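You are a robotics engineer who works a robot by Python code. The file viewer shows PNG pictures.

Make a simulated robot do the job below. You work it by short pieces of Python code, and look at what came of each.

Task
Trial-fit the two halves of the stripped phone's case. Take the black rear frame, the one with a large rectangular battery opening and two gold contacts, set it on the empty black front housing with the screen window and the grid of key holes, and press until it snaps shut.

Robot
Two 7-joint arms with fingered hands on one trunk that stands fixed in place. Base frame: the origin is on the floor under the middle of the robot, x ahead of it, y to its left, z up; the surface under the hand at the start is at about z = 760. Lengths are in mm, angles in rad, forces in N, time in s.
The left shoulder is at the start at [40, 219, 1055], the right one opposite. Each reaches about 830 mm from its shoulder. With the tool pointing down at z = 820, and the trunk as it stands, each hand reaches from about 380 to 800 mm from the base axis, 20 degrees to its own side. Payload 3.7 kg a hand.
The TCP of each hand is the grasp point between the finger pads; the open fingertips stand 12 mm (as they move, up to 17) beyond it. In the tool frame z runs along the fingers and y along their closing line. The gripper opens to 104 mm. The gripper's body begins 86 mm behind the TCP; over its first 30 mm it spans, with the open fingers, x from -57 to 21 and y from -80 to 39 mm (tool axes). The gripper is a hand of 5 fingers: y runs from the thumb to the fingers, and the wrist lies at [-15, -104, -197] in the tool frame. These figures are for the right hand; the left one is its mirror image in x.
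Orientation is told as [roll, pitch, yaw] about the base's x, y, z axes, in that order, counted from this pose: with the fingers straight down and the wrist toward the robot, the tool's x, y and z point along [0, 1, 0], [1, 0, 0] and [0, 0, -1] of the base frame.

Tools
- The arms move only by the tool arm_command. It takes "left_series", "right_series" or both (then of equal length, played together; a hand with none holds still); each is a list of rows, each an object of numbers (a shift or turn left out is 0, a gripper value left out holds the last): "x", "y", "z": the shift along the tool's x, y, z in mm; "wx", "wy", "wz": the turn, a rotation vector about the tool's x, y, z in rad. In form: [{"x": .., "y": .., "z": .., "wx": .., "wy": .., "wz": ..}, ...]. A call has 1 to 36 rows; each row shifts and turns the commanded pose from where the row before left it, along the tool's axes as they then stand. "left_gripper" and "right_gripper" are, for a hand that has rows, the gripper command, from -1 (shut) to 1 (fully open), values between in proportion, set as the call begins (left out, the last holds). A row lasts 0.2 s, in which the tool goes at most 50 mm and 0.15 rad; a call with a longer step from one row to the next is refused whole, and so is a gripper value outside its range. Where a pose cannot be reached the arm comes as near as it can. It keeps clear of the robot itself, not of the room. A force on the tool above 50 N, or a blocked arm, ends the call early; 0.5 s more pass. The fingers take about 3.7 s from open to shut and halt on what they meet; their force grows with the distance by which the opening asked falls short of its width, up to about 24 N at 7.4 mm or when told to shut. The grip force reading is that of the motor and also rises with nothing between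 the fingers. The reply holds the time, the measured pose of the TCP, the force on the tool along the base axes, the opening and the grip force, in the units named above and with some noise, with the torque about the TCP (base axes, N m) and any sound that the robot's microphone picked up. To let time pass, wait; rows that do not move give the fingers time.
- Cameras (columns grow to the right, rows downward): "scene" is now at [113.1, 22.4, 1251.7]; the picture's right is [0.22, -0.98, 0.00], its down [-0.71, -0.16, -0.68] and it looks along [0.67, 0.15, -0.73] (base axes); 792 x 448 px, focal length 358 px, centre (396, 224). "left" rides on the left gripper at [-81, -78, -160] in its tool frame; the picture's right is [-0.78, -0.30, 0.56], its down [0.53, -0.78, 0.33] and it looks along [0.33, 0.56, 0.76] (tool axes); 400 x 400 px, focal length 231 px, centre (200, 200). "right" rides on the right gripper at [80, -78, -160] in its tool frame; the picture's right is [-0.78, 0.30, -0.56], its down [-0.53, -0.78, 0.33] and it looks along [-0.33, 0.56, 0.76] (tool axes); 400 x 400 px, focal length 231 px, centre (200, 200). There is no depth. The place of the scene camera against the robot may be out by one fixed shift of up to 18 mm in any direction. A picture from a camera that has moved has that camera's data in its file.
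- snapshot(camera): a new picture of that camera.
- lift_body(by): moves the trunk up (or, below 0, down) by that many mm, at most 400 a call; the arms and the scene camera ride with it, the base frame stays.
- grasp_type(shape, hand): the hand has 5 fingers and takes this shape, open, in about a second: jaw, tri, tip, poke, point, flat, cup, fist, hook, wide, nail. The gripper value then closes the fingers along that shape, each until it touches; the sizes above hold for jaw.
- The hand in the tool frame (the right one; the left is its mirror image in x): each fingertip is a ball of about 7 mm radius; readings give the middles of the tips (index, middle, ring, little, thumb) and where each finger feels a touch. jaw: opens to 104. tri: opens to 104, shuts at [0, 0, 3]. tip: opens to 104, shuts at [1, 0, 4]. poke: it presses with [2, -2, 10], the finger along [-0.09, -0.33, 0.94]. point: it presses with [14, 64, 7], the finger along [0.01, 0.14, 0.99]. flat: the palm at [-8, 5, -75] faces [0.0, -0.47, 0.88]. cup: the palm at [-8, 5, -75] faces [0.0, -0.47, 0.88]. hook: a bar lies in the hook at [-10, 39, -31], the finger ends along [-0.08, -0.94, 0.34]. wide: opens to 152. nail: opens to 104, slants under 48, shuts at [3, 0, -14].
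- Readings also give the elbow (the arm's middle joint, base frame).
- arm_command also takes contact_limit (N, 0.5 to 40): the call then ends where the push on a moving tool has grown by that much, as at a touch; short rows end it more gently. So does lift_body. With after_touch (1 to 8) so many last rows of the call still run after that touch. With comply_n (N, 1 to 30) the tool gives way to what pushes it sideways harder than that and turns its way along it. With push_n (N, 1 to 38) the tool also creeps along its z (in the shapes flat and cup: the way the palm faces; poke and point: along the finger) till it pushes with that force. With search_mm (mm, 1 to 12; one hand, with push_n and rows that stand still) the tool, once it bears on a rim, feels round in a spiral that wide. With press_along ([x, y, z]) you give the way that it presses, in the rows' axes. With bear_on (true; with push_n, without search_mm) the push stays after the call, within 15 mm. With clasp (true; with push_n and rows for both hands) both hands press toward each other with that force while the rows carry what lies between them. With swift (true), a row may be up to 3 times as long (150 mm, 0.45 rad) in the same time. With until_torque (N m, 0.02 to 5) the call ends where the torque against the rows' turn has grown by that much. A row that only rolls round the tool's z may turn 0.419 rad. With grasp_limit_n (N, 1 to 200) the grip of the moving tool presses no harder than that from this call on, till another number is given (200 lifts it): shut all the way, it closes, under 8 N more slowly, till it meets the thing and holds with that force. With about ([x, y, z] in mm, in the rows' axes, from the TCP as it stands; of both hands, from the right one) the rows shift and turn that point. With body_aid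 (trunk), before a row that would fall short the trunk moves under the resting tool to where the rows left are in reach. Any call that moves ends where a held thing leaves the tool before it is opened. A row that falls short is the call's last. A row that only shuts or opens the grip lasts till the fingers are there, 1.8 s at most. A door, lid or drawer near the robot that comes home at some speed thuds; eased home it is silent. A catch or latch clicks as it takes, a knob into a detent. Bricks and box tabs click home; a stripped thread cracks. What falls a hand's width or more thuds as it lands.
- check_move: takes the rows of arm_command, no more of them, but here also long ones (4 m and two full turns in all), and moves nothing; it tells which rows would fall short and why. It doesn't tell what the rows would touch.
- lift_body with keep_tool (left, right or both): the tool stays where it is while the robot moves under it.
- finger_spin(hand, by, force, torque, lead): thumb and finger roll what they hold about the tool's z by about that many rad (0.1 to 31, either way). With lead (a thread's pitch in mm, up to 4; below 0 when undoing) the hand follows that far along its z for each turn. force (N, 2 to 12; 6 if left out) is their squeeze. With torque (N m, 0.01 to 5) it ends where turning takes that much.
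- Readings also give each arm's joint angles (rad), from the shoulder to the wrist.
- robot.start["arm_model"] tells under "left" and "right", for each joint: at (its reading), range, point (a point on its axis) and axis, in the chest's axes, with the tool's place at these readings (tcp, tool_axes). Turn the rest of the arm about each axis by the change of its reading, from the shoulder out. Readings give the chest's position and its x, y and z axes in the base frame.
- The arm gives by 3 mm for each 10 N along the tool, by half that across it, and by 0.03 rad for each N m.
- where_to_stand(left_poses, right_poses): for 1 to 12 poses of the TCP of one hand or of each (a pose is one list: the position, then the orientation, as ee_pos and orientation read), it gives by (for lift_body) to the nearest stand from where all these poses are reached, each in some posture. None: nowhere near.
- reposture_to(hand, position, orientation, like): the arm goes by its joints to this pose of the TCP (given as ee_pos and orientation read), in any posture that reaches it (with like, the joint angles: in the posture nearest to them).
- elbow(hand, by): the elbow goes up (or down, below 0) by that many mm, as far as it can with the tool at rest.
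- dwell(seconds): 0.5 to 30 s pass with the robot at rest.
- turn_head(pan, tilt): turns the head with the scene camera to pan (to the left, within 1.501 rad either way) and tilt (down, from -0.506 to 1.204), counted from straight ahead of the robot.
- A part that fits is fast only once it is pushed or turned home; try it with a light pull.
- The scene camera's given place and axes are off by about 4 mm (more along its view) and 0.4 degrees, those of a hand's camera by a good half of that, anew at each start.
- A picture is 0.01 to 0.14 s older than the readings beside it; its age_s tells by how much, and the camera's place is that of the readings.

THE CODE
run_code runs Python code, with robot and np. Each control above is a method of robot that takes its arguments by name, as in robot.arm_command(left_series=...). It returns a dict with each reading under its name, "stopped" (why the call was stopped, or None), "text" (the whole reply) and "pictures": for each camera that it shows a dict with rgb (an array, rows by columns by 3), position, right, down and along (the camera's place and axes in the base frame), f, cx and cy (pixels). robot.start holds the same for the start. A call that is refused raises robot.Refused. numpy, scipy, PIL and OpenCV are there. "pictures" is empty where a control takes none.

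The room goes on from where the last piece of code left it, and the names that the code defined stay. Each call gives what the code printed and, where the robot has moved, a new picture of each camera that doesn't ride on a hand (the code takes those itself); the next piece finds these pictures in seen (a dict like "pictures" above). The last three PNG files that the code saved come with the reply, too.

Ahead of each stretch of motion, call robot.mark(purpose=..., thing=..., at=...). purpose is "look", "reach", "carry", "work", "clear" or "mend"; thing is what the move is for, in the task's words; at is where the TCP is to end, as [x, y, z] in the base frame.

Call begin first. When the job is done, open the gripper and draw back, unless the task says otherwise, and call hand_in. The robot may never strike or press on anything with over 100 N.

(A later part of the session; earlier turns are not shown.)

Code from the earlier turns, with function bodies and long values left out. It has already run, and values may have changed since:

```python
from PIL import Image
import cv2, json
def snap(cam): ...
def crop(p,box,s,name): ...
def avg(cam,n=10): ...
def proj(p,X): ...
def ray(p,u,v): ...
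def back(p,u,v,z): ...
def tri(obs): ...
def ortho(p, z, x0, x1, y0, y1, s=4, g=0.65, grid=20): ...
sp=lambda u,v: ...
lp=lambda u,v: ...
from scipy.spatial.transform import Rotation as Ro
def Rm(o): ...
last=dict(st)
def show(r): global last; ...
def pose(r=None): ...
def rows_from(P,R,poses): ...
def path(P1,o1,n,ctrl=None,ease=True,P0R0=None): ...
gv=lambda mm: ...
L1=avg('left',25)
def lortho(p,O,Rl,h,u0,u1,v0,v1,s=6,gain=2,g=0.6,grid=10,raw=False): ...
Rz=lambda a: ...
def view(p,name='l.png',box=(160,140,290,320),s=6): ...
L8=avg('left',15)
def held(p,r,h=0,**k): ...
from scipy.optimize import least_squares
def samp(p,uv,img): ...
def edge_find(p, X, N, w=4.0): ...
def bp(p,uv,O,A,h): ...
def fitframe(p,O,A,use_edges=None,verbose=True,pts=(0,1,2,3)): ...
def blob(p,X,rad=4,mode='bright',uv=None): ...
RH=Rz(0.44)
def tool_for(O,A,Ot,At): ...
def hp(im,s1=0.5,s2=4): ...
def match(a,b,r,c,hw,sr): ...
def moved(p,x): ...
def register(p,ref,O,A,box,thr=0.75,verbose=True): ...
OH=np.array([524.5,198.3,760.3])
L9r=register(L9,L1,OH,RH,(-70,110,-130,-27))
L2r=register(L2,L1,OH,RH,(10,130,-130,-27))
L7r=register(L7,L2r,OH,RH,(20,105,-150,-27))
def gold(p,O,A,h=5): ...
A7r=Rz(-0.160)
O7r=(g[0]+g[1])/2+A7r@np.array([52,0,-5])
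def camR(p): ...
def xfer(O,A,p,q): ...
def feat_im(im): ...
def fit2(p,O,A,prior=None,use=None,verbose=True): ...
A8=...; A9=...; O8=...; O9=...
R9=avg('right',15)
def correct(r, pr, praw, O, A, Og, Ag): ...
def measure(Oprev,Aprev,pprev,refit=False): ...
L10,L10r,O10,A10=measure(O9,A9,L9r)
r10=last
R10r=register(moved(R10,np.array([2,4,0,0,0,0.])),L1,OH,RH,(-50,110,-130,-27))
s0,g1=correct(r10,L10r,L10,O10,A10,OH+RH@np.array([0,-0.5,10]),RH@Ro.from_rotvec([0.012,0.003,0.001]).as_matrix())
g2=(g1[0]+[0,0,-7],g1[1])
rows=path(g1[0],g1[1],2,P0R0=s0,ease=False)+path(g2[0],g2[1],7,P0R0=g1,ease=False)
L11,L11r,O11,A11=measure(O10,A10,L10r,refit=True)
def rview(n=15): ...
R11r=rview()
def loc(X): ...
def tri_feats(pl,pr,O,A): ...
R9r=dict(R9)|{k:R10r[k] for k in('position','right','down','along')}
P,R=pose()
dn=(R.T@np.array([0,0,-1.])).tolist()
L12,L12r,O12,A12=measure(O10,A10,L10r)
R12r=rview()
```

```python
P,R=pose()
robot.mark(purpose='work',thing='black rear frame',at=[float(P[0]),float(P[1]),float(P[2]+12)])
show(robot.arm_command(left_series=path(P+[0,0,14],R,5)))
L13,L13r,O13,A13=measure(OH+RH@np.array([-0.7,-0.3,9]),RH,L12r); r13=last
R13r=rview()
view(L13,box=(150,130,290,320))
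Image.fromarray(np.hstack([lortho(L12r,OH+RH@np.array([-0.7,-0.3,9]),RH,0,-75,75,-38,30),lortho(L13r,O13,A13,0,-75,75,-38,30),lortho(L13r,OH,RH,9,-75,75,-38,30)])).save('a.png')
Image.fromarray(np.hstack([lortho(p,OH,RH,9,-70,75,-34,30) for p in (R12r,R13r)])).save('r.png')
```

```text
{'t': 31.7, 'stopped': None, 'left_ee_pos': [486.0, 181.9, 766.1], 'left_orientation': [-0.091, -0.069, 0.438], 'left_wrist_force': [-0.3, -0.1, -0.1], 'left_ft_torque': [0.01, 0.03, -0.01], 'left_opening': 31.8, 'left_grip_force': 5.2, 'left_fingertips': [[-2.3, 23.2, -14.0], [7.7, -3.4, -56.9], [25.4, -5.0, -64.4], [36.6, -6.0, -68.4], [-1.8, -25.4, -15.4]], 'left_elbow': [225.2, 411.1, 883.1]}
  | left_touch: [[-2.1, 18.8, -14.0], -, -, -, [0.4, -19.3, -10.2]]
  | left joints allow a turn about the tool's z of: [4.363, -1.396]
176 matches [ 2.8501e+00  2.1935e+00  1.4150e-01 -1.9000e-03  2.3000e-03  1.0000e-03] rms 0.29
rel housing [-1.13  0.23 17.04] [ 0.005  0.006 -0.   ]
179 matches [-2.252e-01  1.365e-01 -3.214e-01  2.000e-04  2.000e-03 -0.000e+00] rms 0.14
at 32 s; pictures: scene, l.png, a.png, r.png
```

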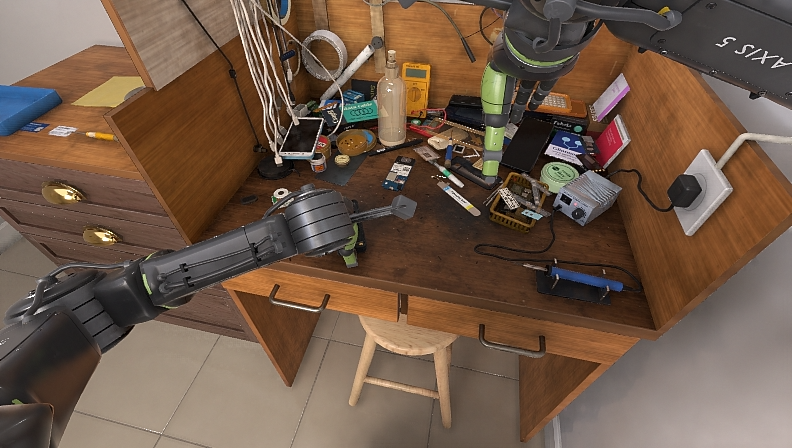

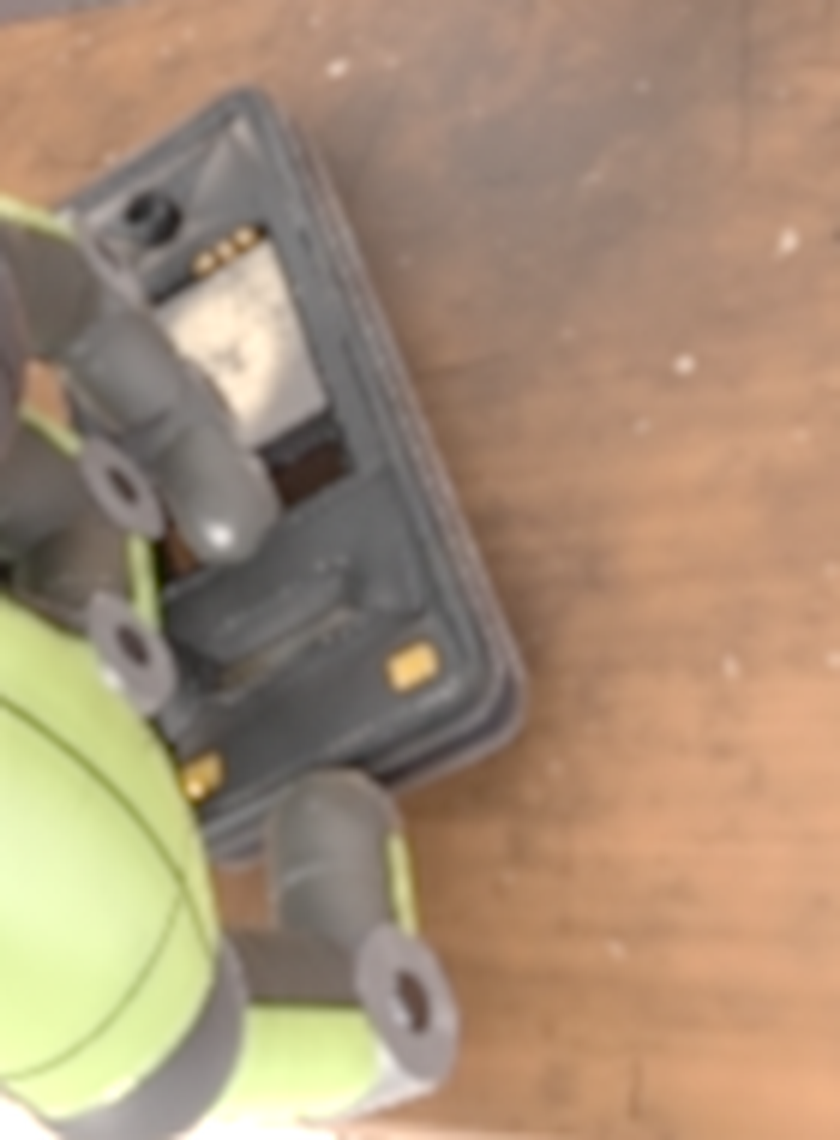

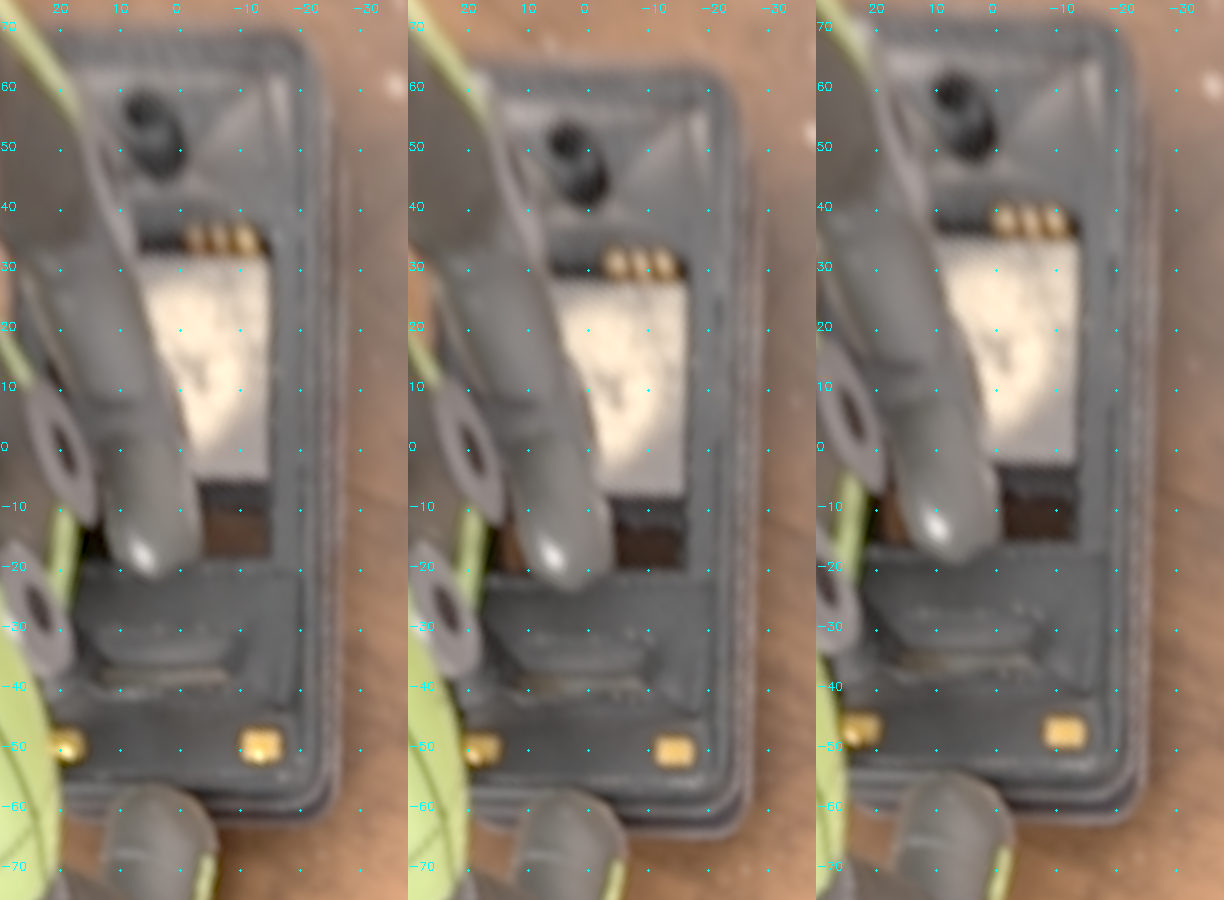

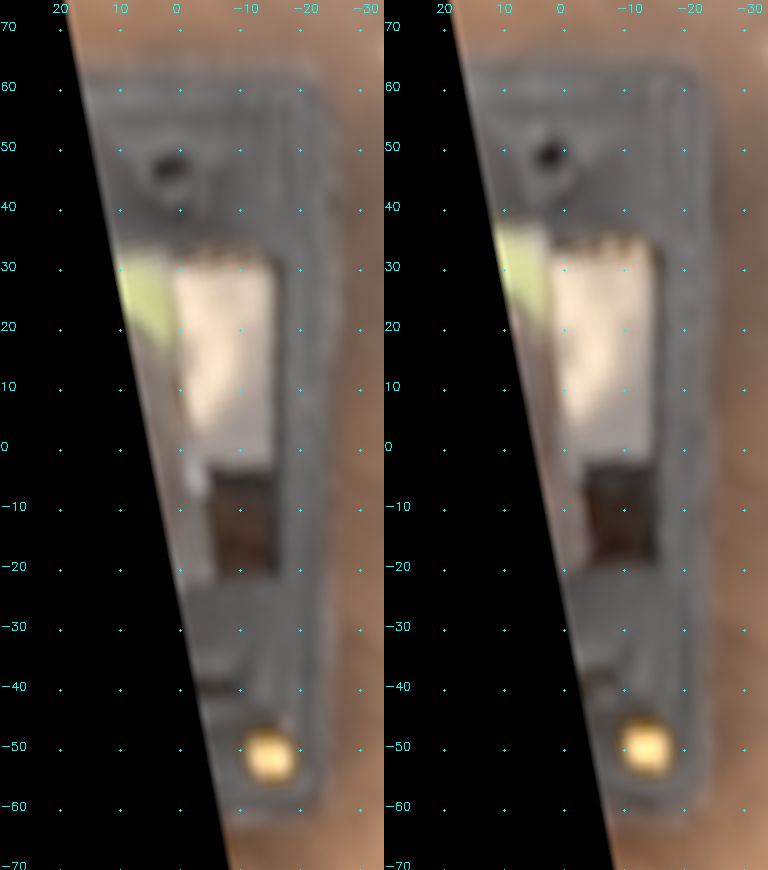

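```python
def track(pa,Oa,Aa,pb,Ob,Ab,fs):
    s=4;out=[]
    for (u,v,h,hw) in fs:
        a,_,_=lortho(pa,Oa,Aa,h,u-hw,u+hw,v-hw,v+hw,s=s,raw=True)
        b,_,_=lortho(pb,Ob,Ab,h,u-hw-3,u+hw+3,v-hw-3,v+hw+3,s=s,raw=True)
        m=cv2.matchTemplate(feat_im(b),feat_im(a),cv2.TM_CCOEFF_NORMED)
        m=cv2.resize(m,None,fx=5,fy=5,interpolation=cv2.INTER_CUBIC); i,j=np.unravel_index(m.argmax(),m.shape)
        out.append((-(i-62)/20,-(j-62)/20,m.max()))
    return np.array(out)
ff=[(-52,-16,5,6),(44,0,7,6),(55,-19,4,8),(-22,-16,4,4),(-42,-8,5,6),(-52,12,5,3)]
hf=[(19,0,-8,5),(0,-5,-8,3),(-58,-21,-8,3)]
Os=OH+RH@np.array([-0.7,-0.3,9])
print('before->after snap',track(L11r,Os,RH,L12r,Os,RH,ff+hf).round(2))
O,A=Os+[0,0,4.5],RH@Ro.from_rotvec([0,0.04,0]).as_matrix()
for it in range(4):
    d=track(L12r,Os,RH,L13r,O,A,ff); X=np.array([f[:3] for f in ff],float)
    uv=proj(L13r,O+(X+np.c_[d[:,:2],np.zeros(len(d))])@A.T)
    d2=track(R12r,Os,RH,R13r,O,A,ff[:4]); uv2=proj(R13r,O+(X[:4]+np.c_[d2[:,:2],np.zeros(4)])@A.T)
    f=lambda x:np.concatenate([(proj(L13r,O+x[:3]+X@(A@Ro.from_rotvec(x[3:]).as_matrix()).T)-uv).ravel(),(proj(R13r,O+x[:3]+X[:4]@(A@Ro.from_rotvec(x[3:]).as_matrix()).T)-uv2).ravel()])
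    s=least_squares(f,np.zeros(6),loss='soft_l1',f_scale=0.3);O=O+s.x[:3];A=A@Ro.from_rotvec(s.x[3:]).as_matrix()
print(loc(O),Ro.from_matrix(RH.T@A).as_euler('xyz'))
print(track(L12r,Os,RH,L13r,O,A,ff+hf).round(2))
Image.fromarray(np.hstack([lortho(L12r,Os,RH,-4,-75,75,-38,30),lortho(L13r,O,A,-4,-75,75,-38,30)])).save('a.png')
```

```text
before->after snap [[-0.35  0.05  0.97]
 [ 0.05 -0.35  0.88]
 [-0.55 -0.7   0.96]
 [ 0.1  -0.15  0.98]
 [-0.2   0.3   0.94]
 [-0.15  0.15  0.98]
 [ 0.65 -1.2   0.89]
 [ 0.4  -1.65  1.  ]
 [ 0.1   0.15  0.99]]
[-0.34330588  0.27166931 13.03762673] [ 0.01902201  0.02376476 -0.00668178]
[[ 0.1  -0.1   0.97]
 [-0.1  -0.15  0.94]
 [-0.05  0.05  0.96]
 [ 0.15  0.4   0.94]
 [-0.1  -0.05  0.91]
 [ 0.1  -0.1   0.98]
 [ 0.15  0.65  0.98]
 [-0.1  -1.    0.98]
 [-0.9   0.15  0.9 ]]
at 32 s; pictures: a.png
```

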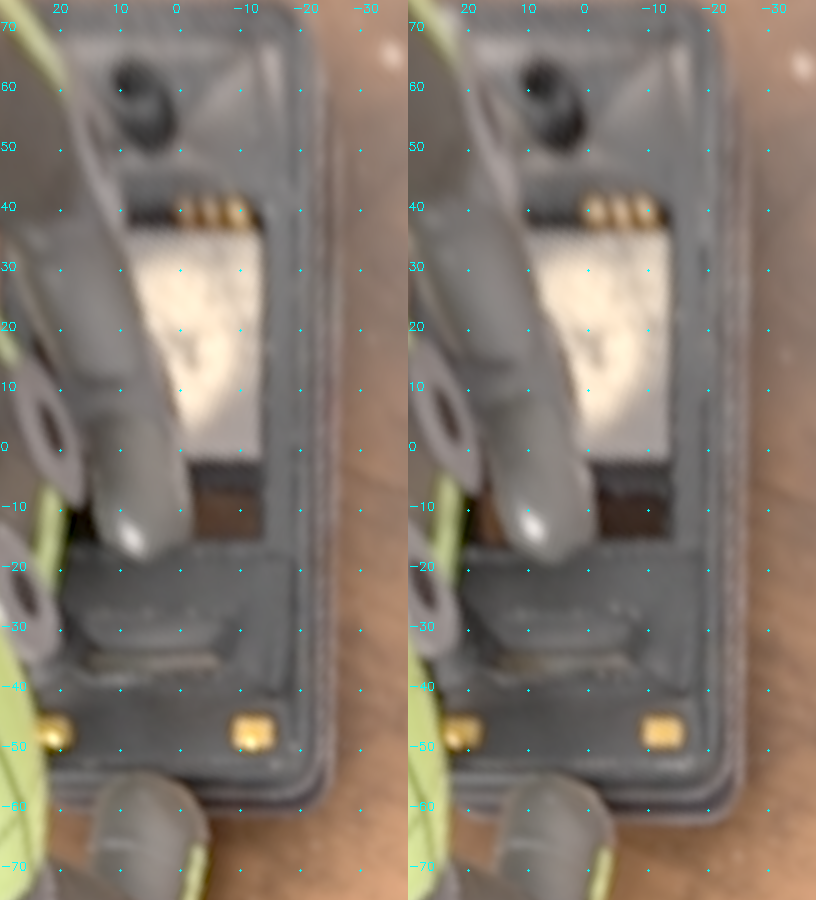

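```python
O13,A13=O,A
Image.fromarray(np.hstack([lortho(p,o,a,0,-68,-30,-30,-2,s=16,gain=3,grid=5) for p,o,a in ((L11r,Os,RH),(L12r,Os,RH),(L13r,O13,A13))])).save('a.png')
Image.fromarray(np.hstack([lortho(p,o,a,0,-22,45,-30,8,s=11,gain=1.4,grid=5) for p,o,a in ((L11r,Os,RH),(L12r,Os,RH),(L13r,O13,A13))])).save('l.png')
for p,o,a in ((L11r,Os,RH),(L12r,Os,RH),(L13r,O13,A13)):
    im,us,vs=lortho(p,o,a,0,-67,-44,-17,-11,s=2,raw=True); print(im.mean(1)[:,0].round().astype(int))
print(us)
S13=avg('scene',10); view(S13,'r.png',box=(325,210,385,280),s=12)
```

```text
[ 27  28  28  31  43  64  89 108 119 121 123 126 128 119  95  65  42  33
  33  35  35  33  30  27  25  22  21  22  27  32  33  28  21  19  22  28
  35  39  40  41  41  41  41  41  42  43]
[ 27  29  29  30  37  53  75  96 108 113 115 118 122 117  99  71  47  35
  33  33  32  31  31  30  27  23  19  17  19  24  26  24  19  15  17  22
  27  30  30  29  29  30  31  32  33  34]
[ 27  30  31  32  37  50  69  88 101 108 111 111 107  94  74  52  38  33
  34  39  44  44  39  33  27  23  19  18  20  25  30  30  26  19  16  17
  23  31  38  41  40  37  36  37  38  38]
[-44.25 -44.75 -45.25 -45.75 -46.25 -46.75 -47.25 -47.75 -48.25 -48.75
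 -49.25 -49.75 -50.25 -50.75 -51.25 -51.75 -52.25 -52.75 -53.25 -53.75
 -54.25 -54.75 -55.25 -55.75 -56.25 -56.75 -57.25 -57.75 -58.25 -58.75
 -59.25 -59.75 -60.25 -60.75 -61.25 -61.75 -62.25 -62.75 -63.25 -63.75
 -64.25 -64.75 -65.25 -65.75 -66.25 -66.75]
at 32 s; pictures: a.png, l.png, r.png
```

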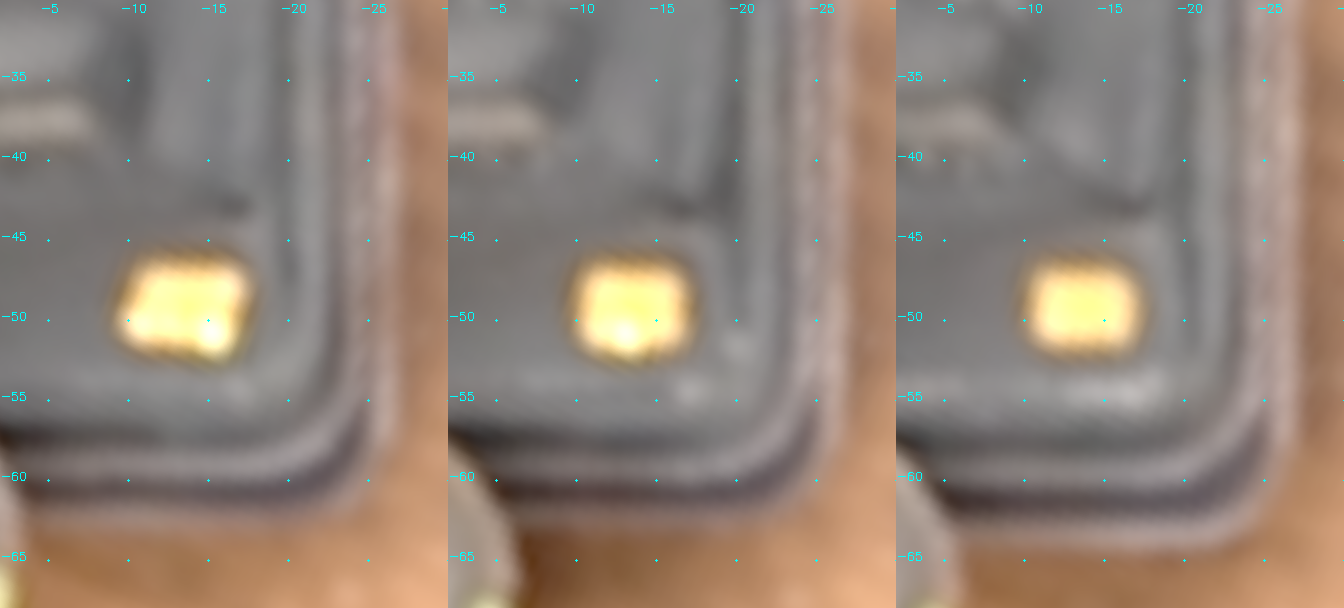

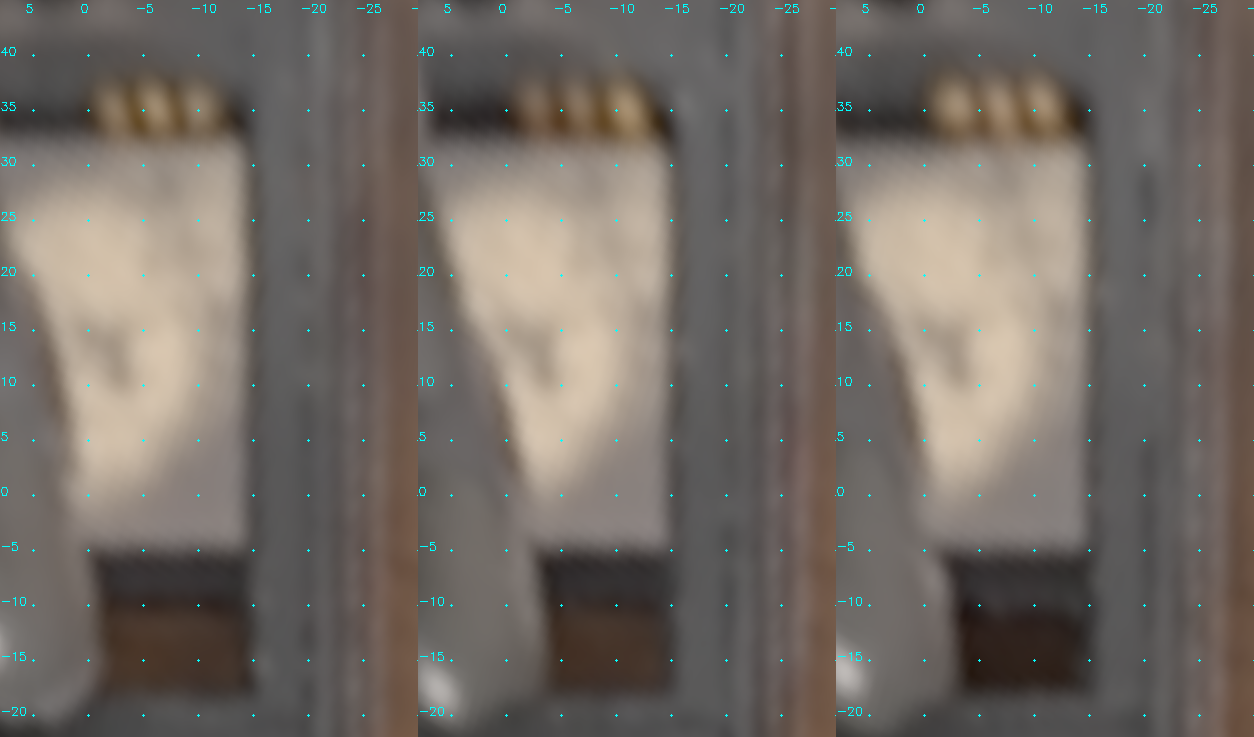

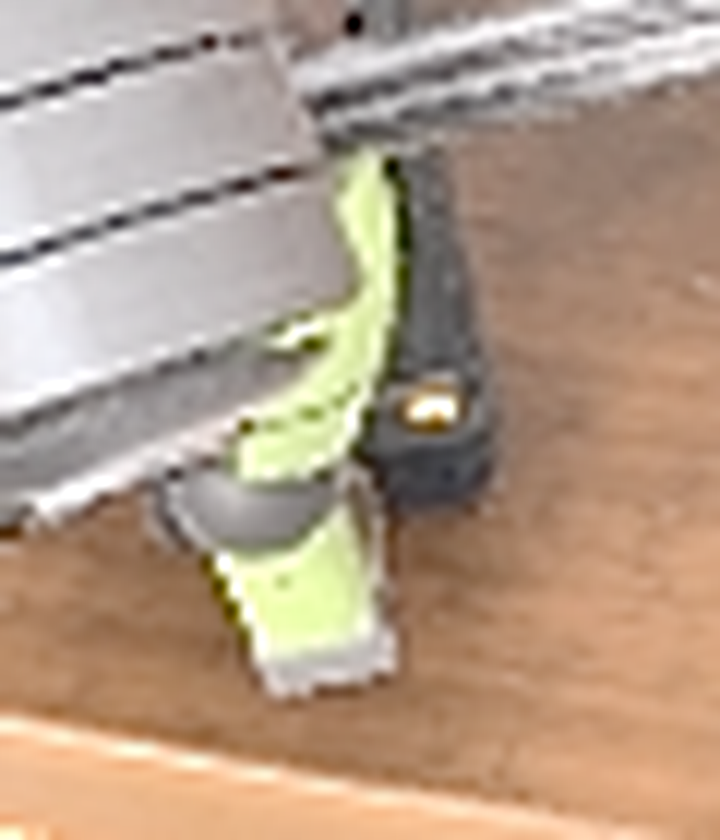

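```python
P,R=pose(r13)
robot.mark(purpose='carry',thing='snapped phone case',at=[float(P[0]),float(P[1]),760.0])
show(robot.arm_command(left_series=path(P+[0,0,-8],R,6,ease=False,P0R0=(P,R)),contact_limit=2.0))
P,R=pose()
assert P[2]<762.5
end=[float(P[0]-15),float(P[1]+60),870.0]
robot.mark(purpose='clear',thing='snapped phone case',at=end)
show(robot.arm_command(left_series=[dict()],left_gripper=gv(46)))
L14=avg('left',6); view(L14,box=(150,130,290,320))
```

```text
{'t': 33.7, 'stopped': "stopped in row 6 (left hand): the force on the tool changed by as much as was asked; the commanded pose now lies on the row's line, as far along as the tool got", 'left_ee_pos': [486.4, 181.7, 760.0], 'left_orientation': [-0.091, -0.071, 0.438], 'left_wrist_force': [-0.4, 1.2, 0.4], 'left_ft_torque': [-0.03, 0.0, 0.0], 'left_opening': 31.8, 'left_grip_force': 5.0, 'left_fingertips': [[-2.3, 23.2, -14.0], [7.7, -3.4, -56.9], [25.4, -5.0, -64.4], [36.6, -6.0, -68.4], [-1.8, -25.4, -15.4]], 'left_elbow': [222.4, 411.5, 881.7]}
  | left_touch: [[-2.0, 18.4, -13.9], -, -, -, [-0.1, -18.3, -10.9]]
  | left joints allow a turn about the tool's z of: [4.363, -1.396]
  | stopped in row 6 (left hand): the force on the tool changed by as much as was asked; the commanded pose now lies on the row's line, as far along as the tool got
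{'t': 35.0, 'stopped': None, 'left_ee_pos': [486.4, 182.0, 759.6], 'left_orientation': [-0.091, -0.071, 0.438], 'left_wrist_force': [0.0, -0.3, -0.2], 'left_ft_torque': [0.0, 0.02, -0.04], 'left_opening': 47.9, 'left_grip_force': 0.0, 'left_fingertips': [[-1.1, 30.5, -14.1], [8.4, -3.8, -47.9], [24.4, -7.7, -57.8], [36.8, -6.6, -63.6], [-0.4, -30.8, -13.9]], 'left_elbow': [222.4, 411.5, 881.7]}
  | left_mean force: [-0.02, -0.23, 0.4]
  | left joints allow a turn about the tool's z of: [4.363, -1.396]
at 35 s; pictures: scene, l.png
```

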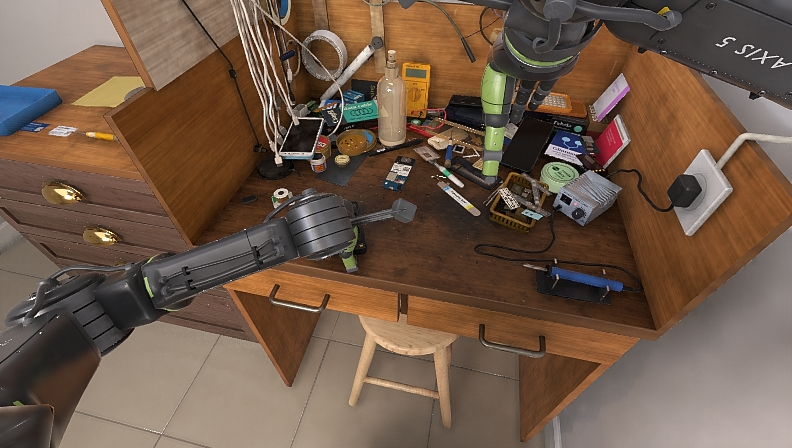

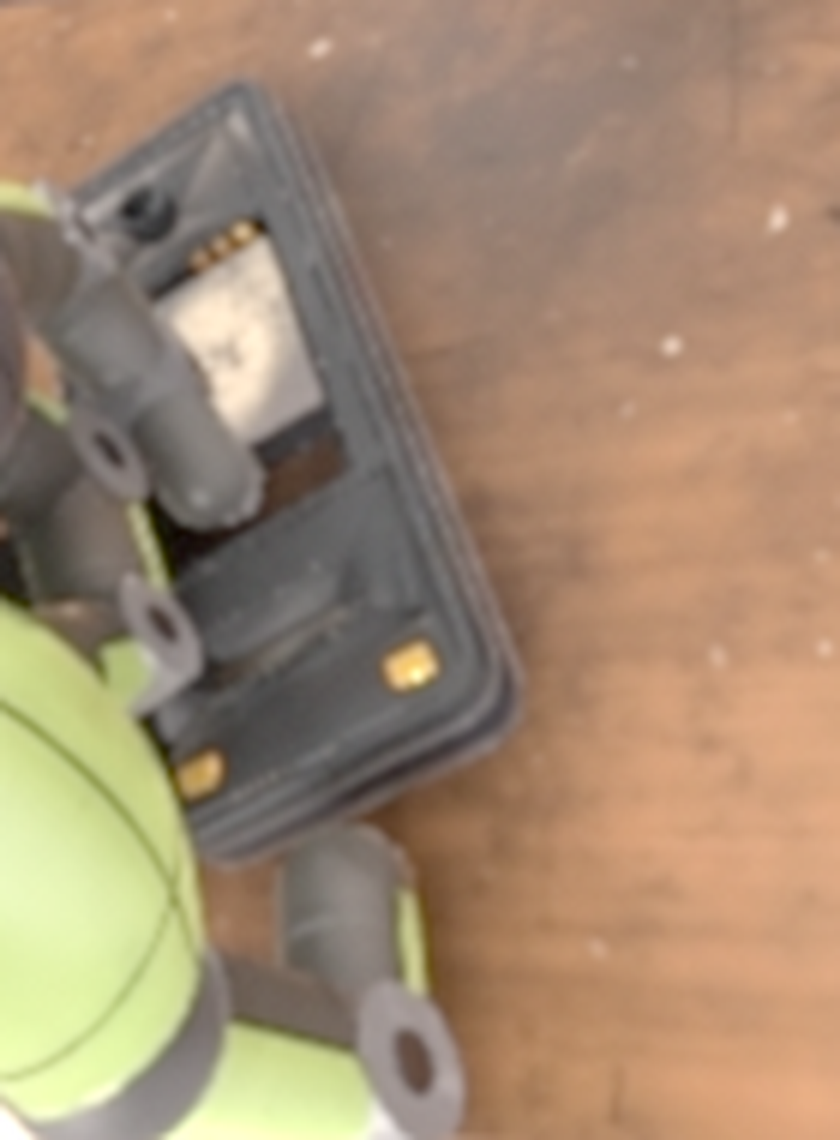

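```python
P,R=pose()
robot.mark(purpose='clear',thing='snapped phone case',at=[510,265,900])
show(robot.arm_command(left_series=rows_from(P,R,[(P+[0,0,d],R) for d in (6,19,36)])))
P,R=pose()
show(robot.arm_command(left_series=path([510,265,900],[0,0,0.05],8,ctrl=[P+[0,0,50]]),left_gripper=1))
L15=avg('left',20);S15=avg('scene',10)
L15r=register(L15,L1,OH,RH,(-70,110,-130,-27))
Image.fromarray(np.hstack([lortho(L1,OH,RH,9,-75,75,-38,38),lortho(L15r,OH,RH,9,-75,75,-38,38)])).save('a.png')
view(S15,'r.png',box=(310,140,430,270),s=7)
crop(L15,(0,0,400,400),2,'l.png')
```

```text
{'t': 36.2, 'stopped': None, 'left_ee_pos': [485.9, 181.6, 795.3], 'left_orientation': [-0.093, -0.071, 0.438], 'left_wrist_force': [-0.4, 0.2, 0.1], 'left_ft_torque': [0.02, 0.01, 0.03], 'left_opening': 47.9, 'left_grip_force': 0.0, 'left_fingertips': [[-1.1, 30.5, -14.1], [8.4, -3.8, -47.9], [24.6, -7.0, -56.2], [37.0, -7.7, -62.3], [-0.4, -30.8, -13.9]], 'left_elbow': [236.3, 408.8, 893.4]}
  | left joints allow a turn about the tool's z of: [4.363, -1.396]
{'t': 38.2, 'stopped': None, 'left_ee_pos': [509.9, 265.9, 899.2], 'left_orientation': [0.003, -0.003, 0.054], 'left_wrist_force': [-0.1, -0.1, -0.3], 'left_ft_torque': [0.0, -0.02, 0.01], 'left_opening': 92.7, 'left_grip_force': 0.1, 'left_fingertips': [[0.1, 58.0, 2.8], [8.4, -3.8, -47.9], [24.6, -7.0, -56.2], [37.0, -7.7, -62.3], [-0.4, -60.7, 2.0]], 'left_elbow': [224.7, 465.1, 964.4]}
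  | left joints allow a turn about the tool's z of: [3.316, -2.618]
166 matches [ 1.380e+00 -5.552e-01 -2.795e-01 -3.000e-04 -7.000e-04  1.000e-04] rms 0.08
at 52 s; pictures: scene, a.png, r.png, l.png
```

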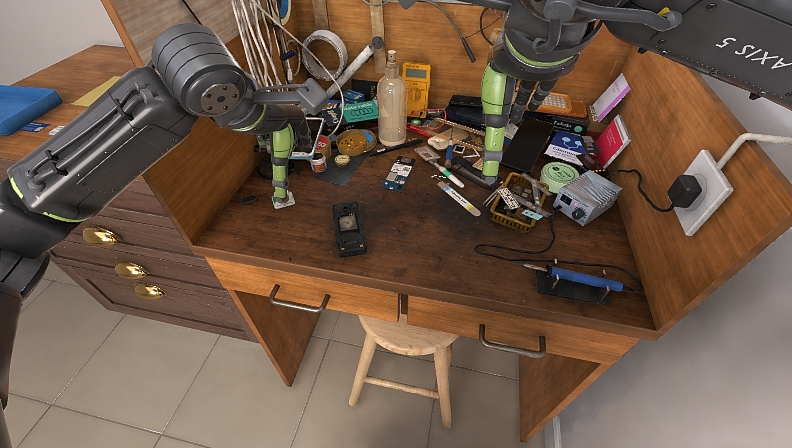

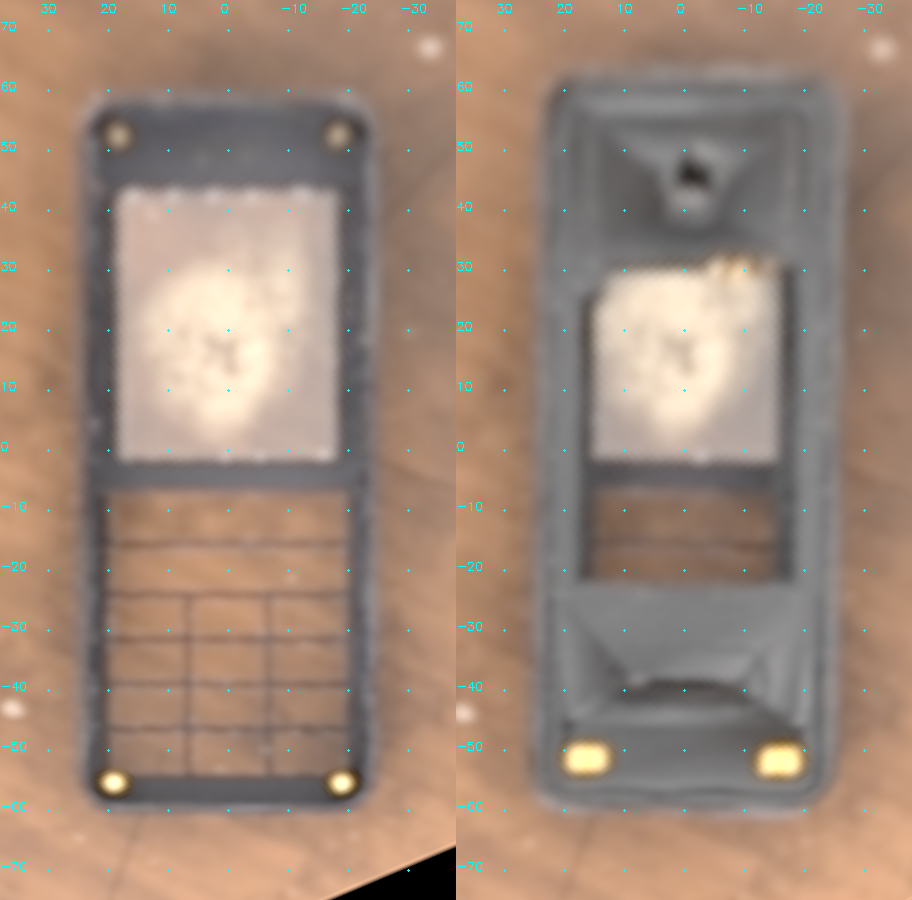

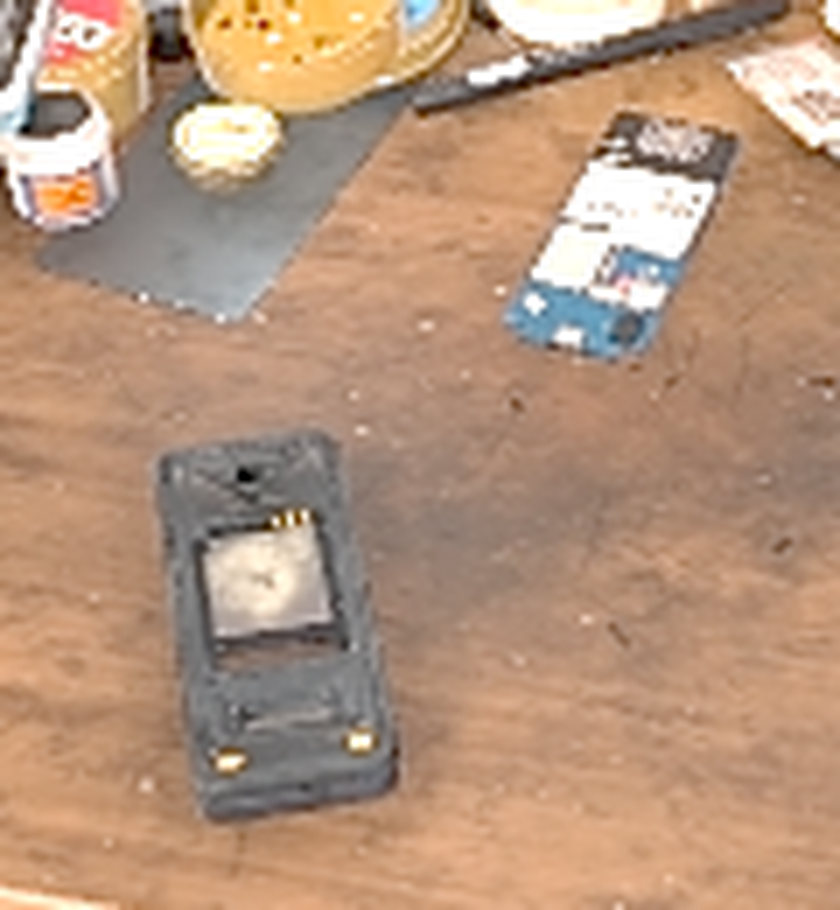

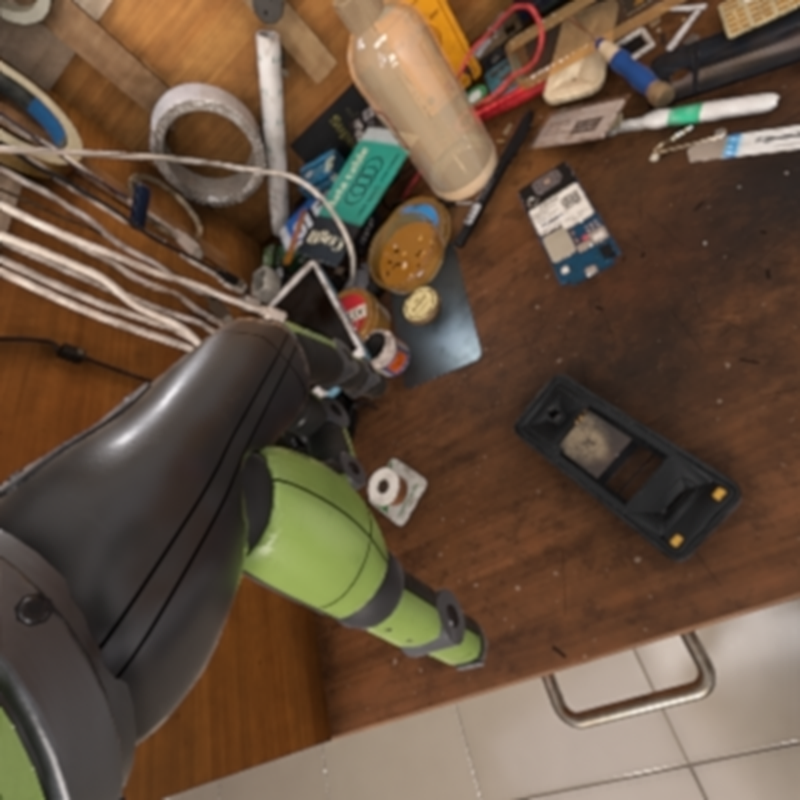

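Request:
hand_in()

```text
Handed in.
```

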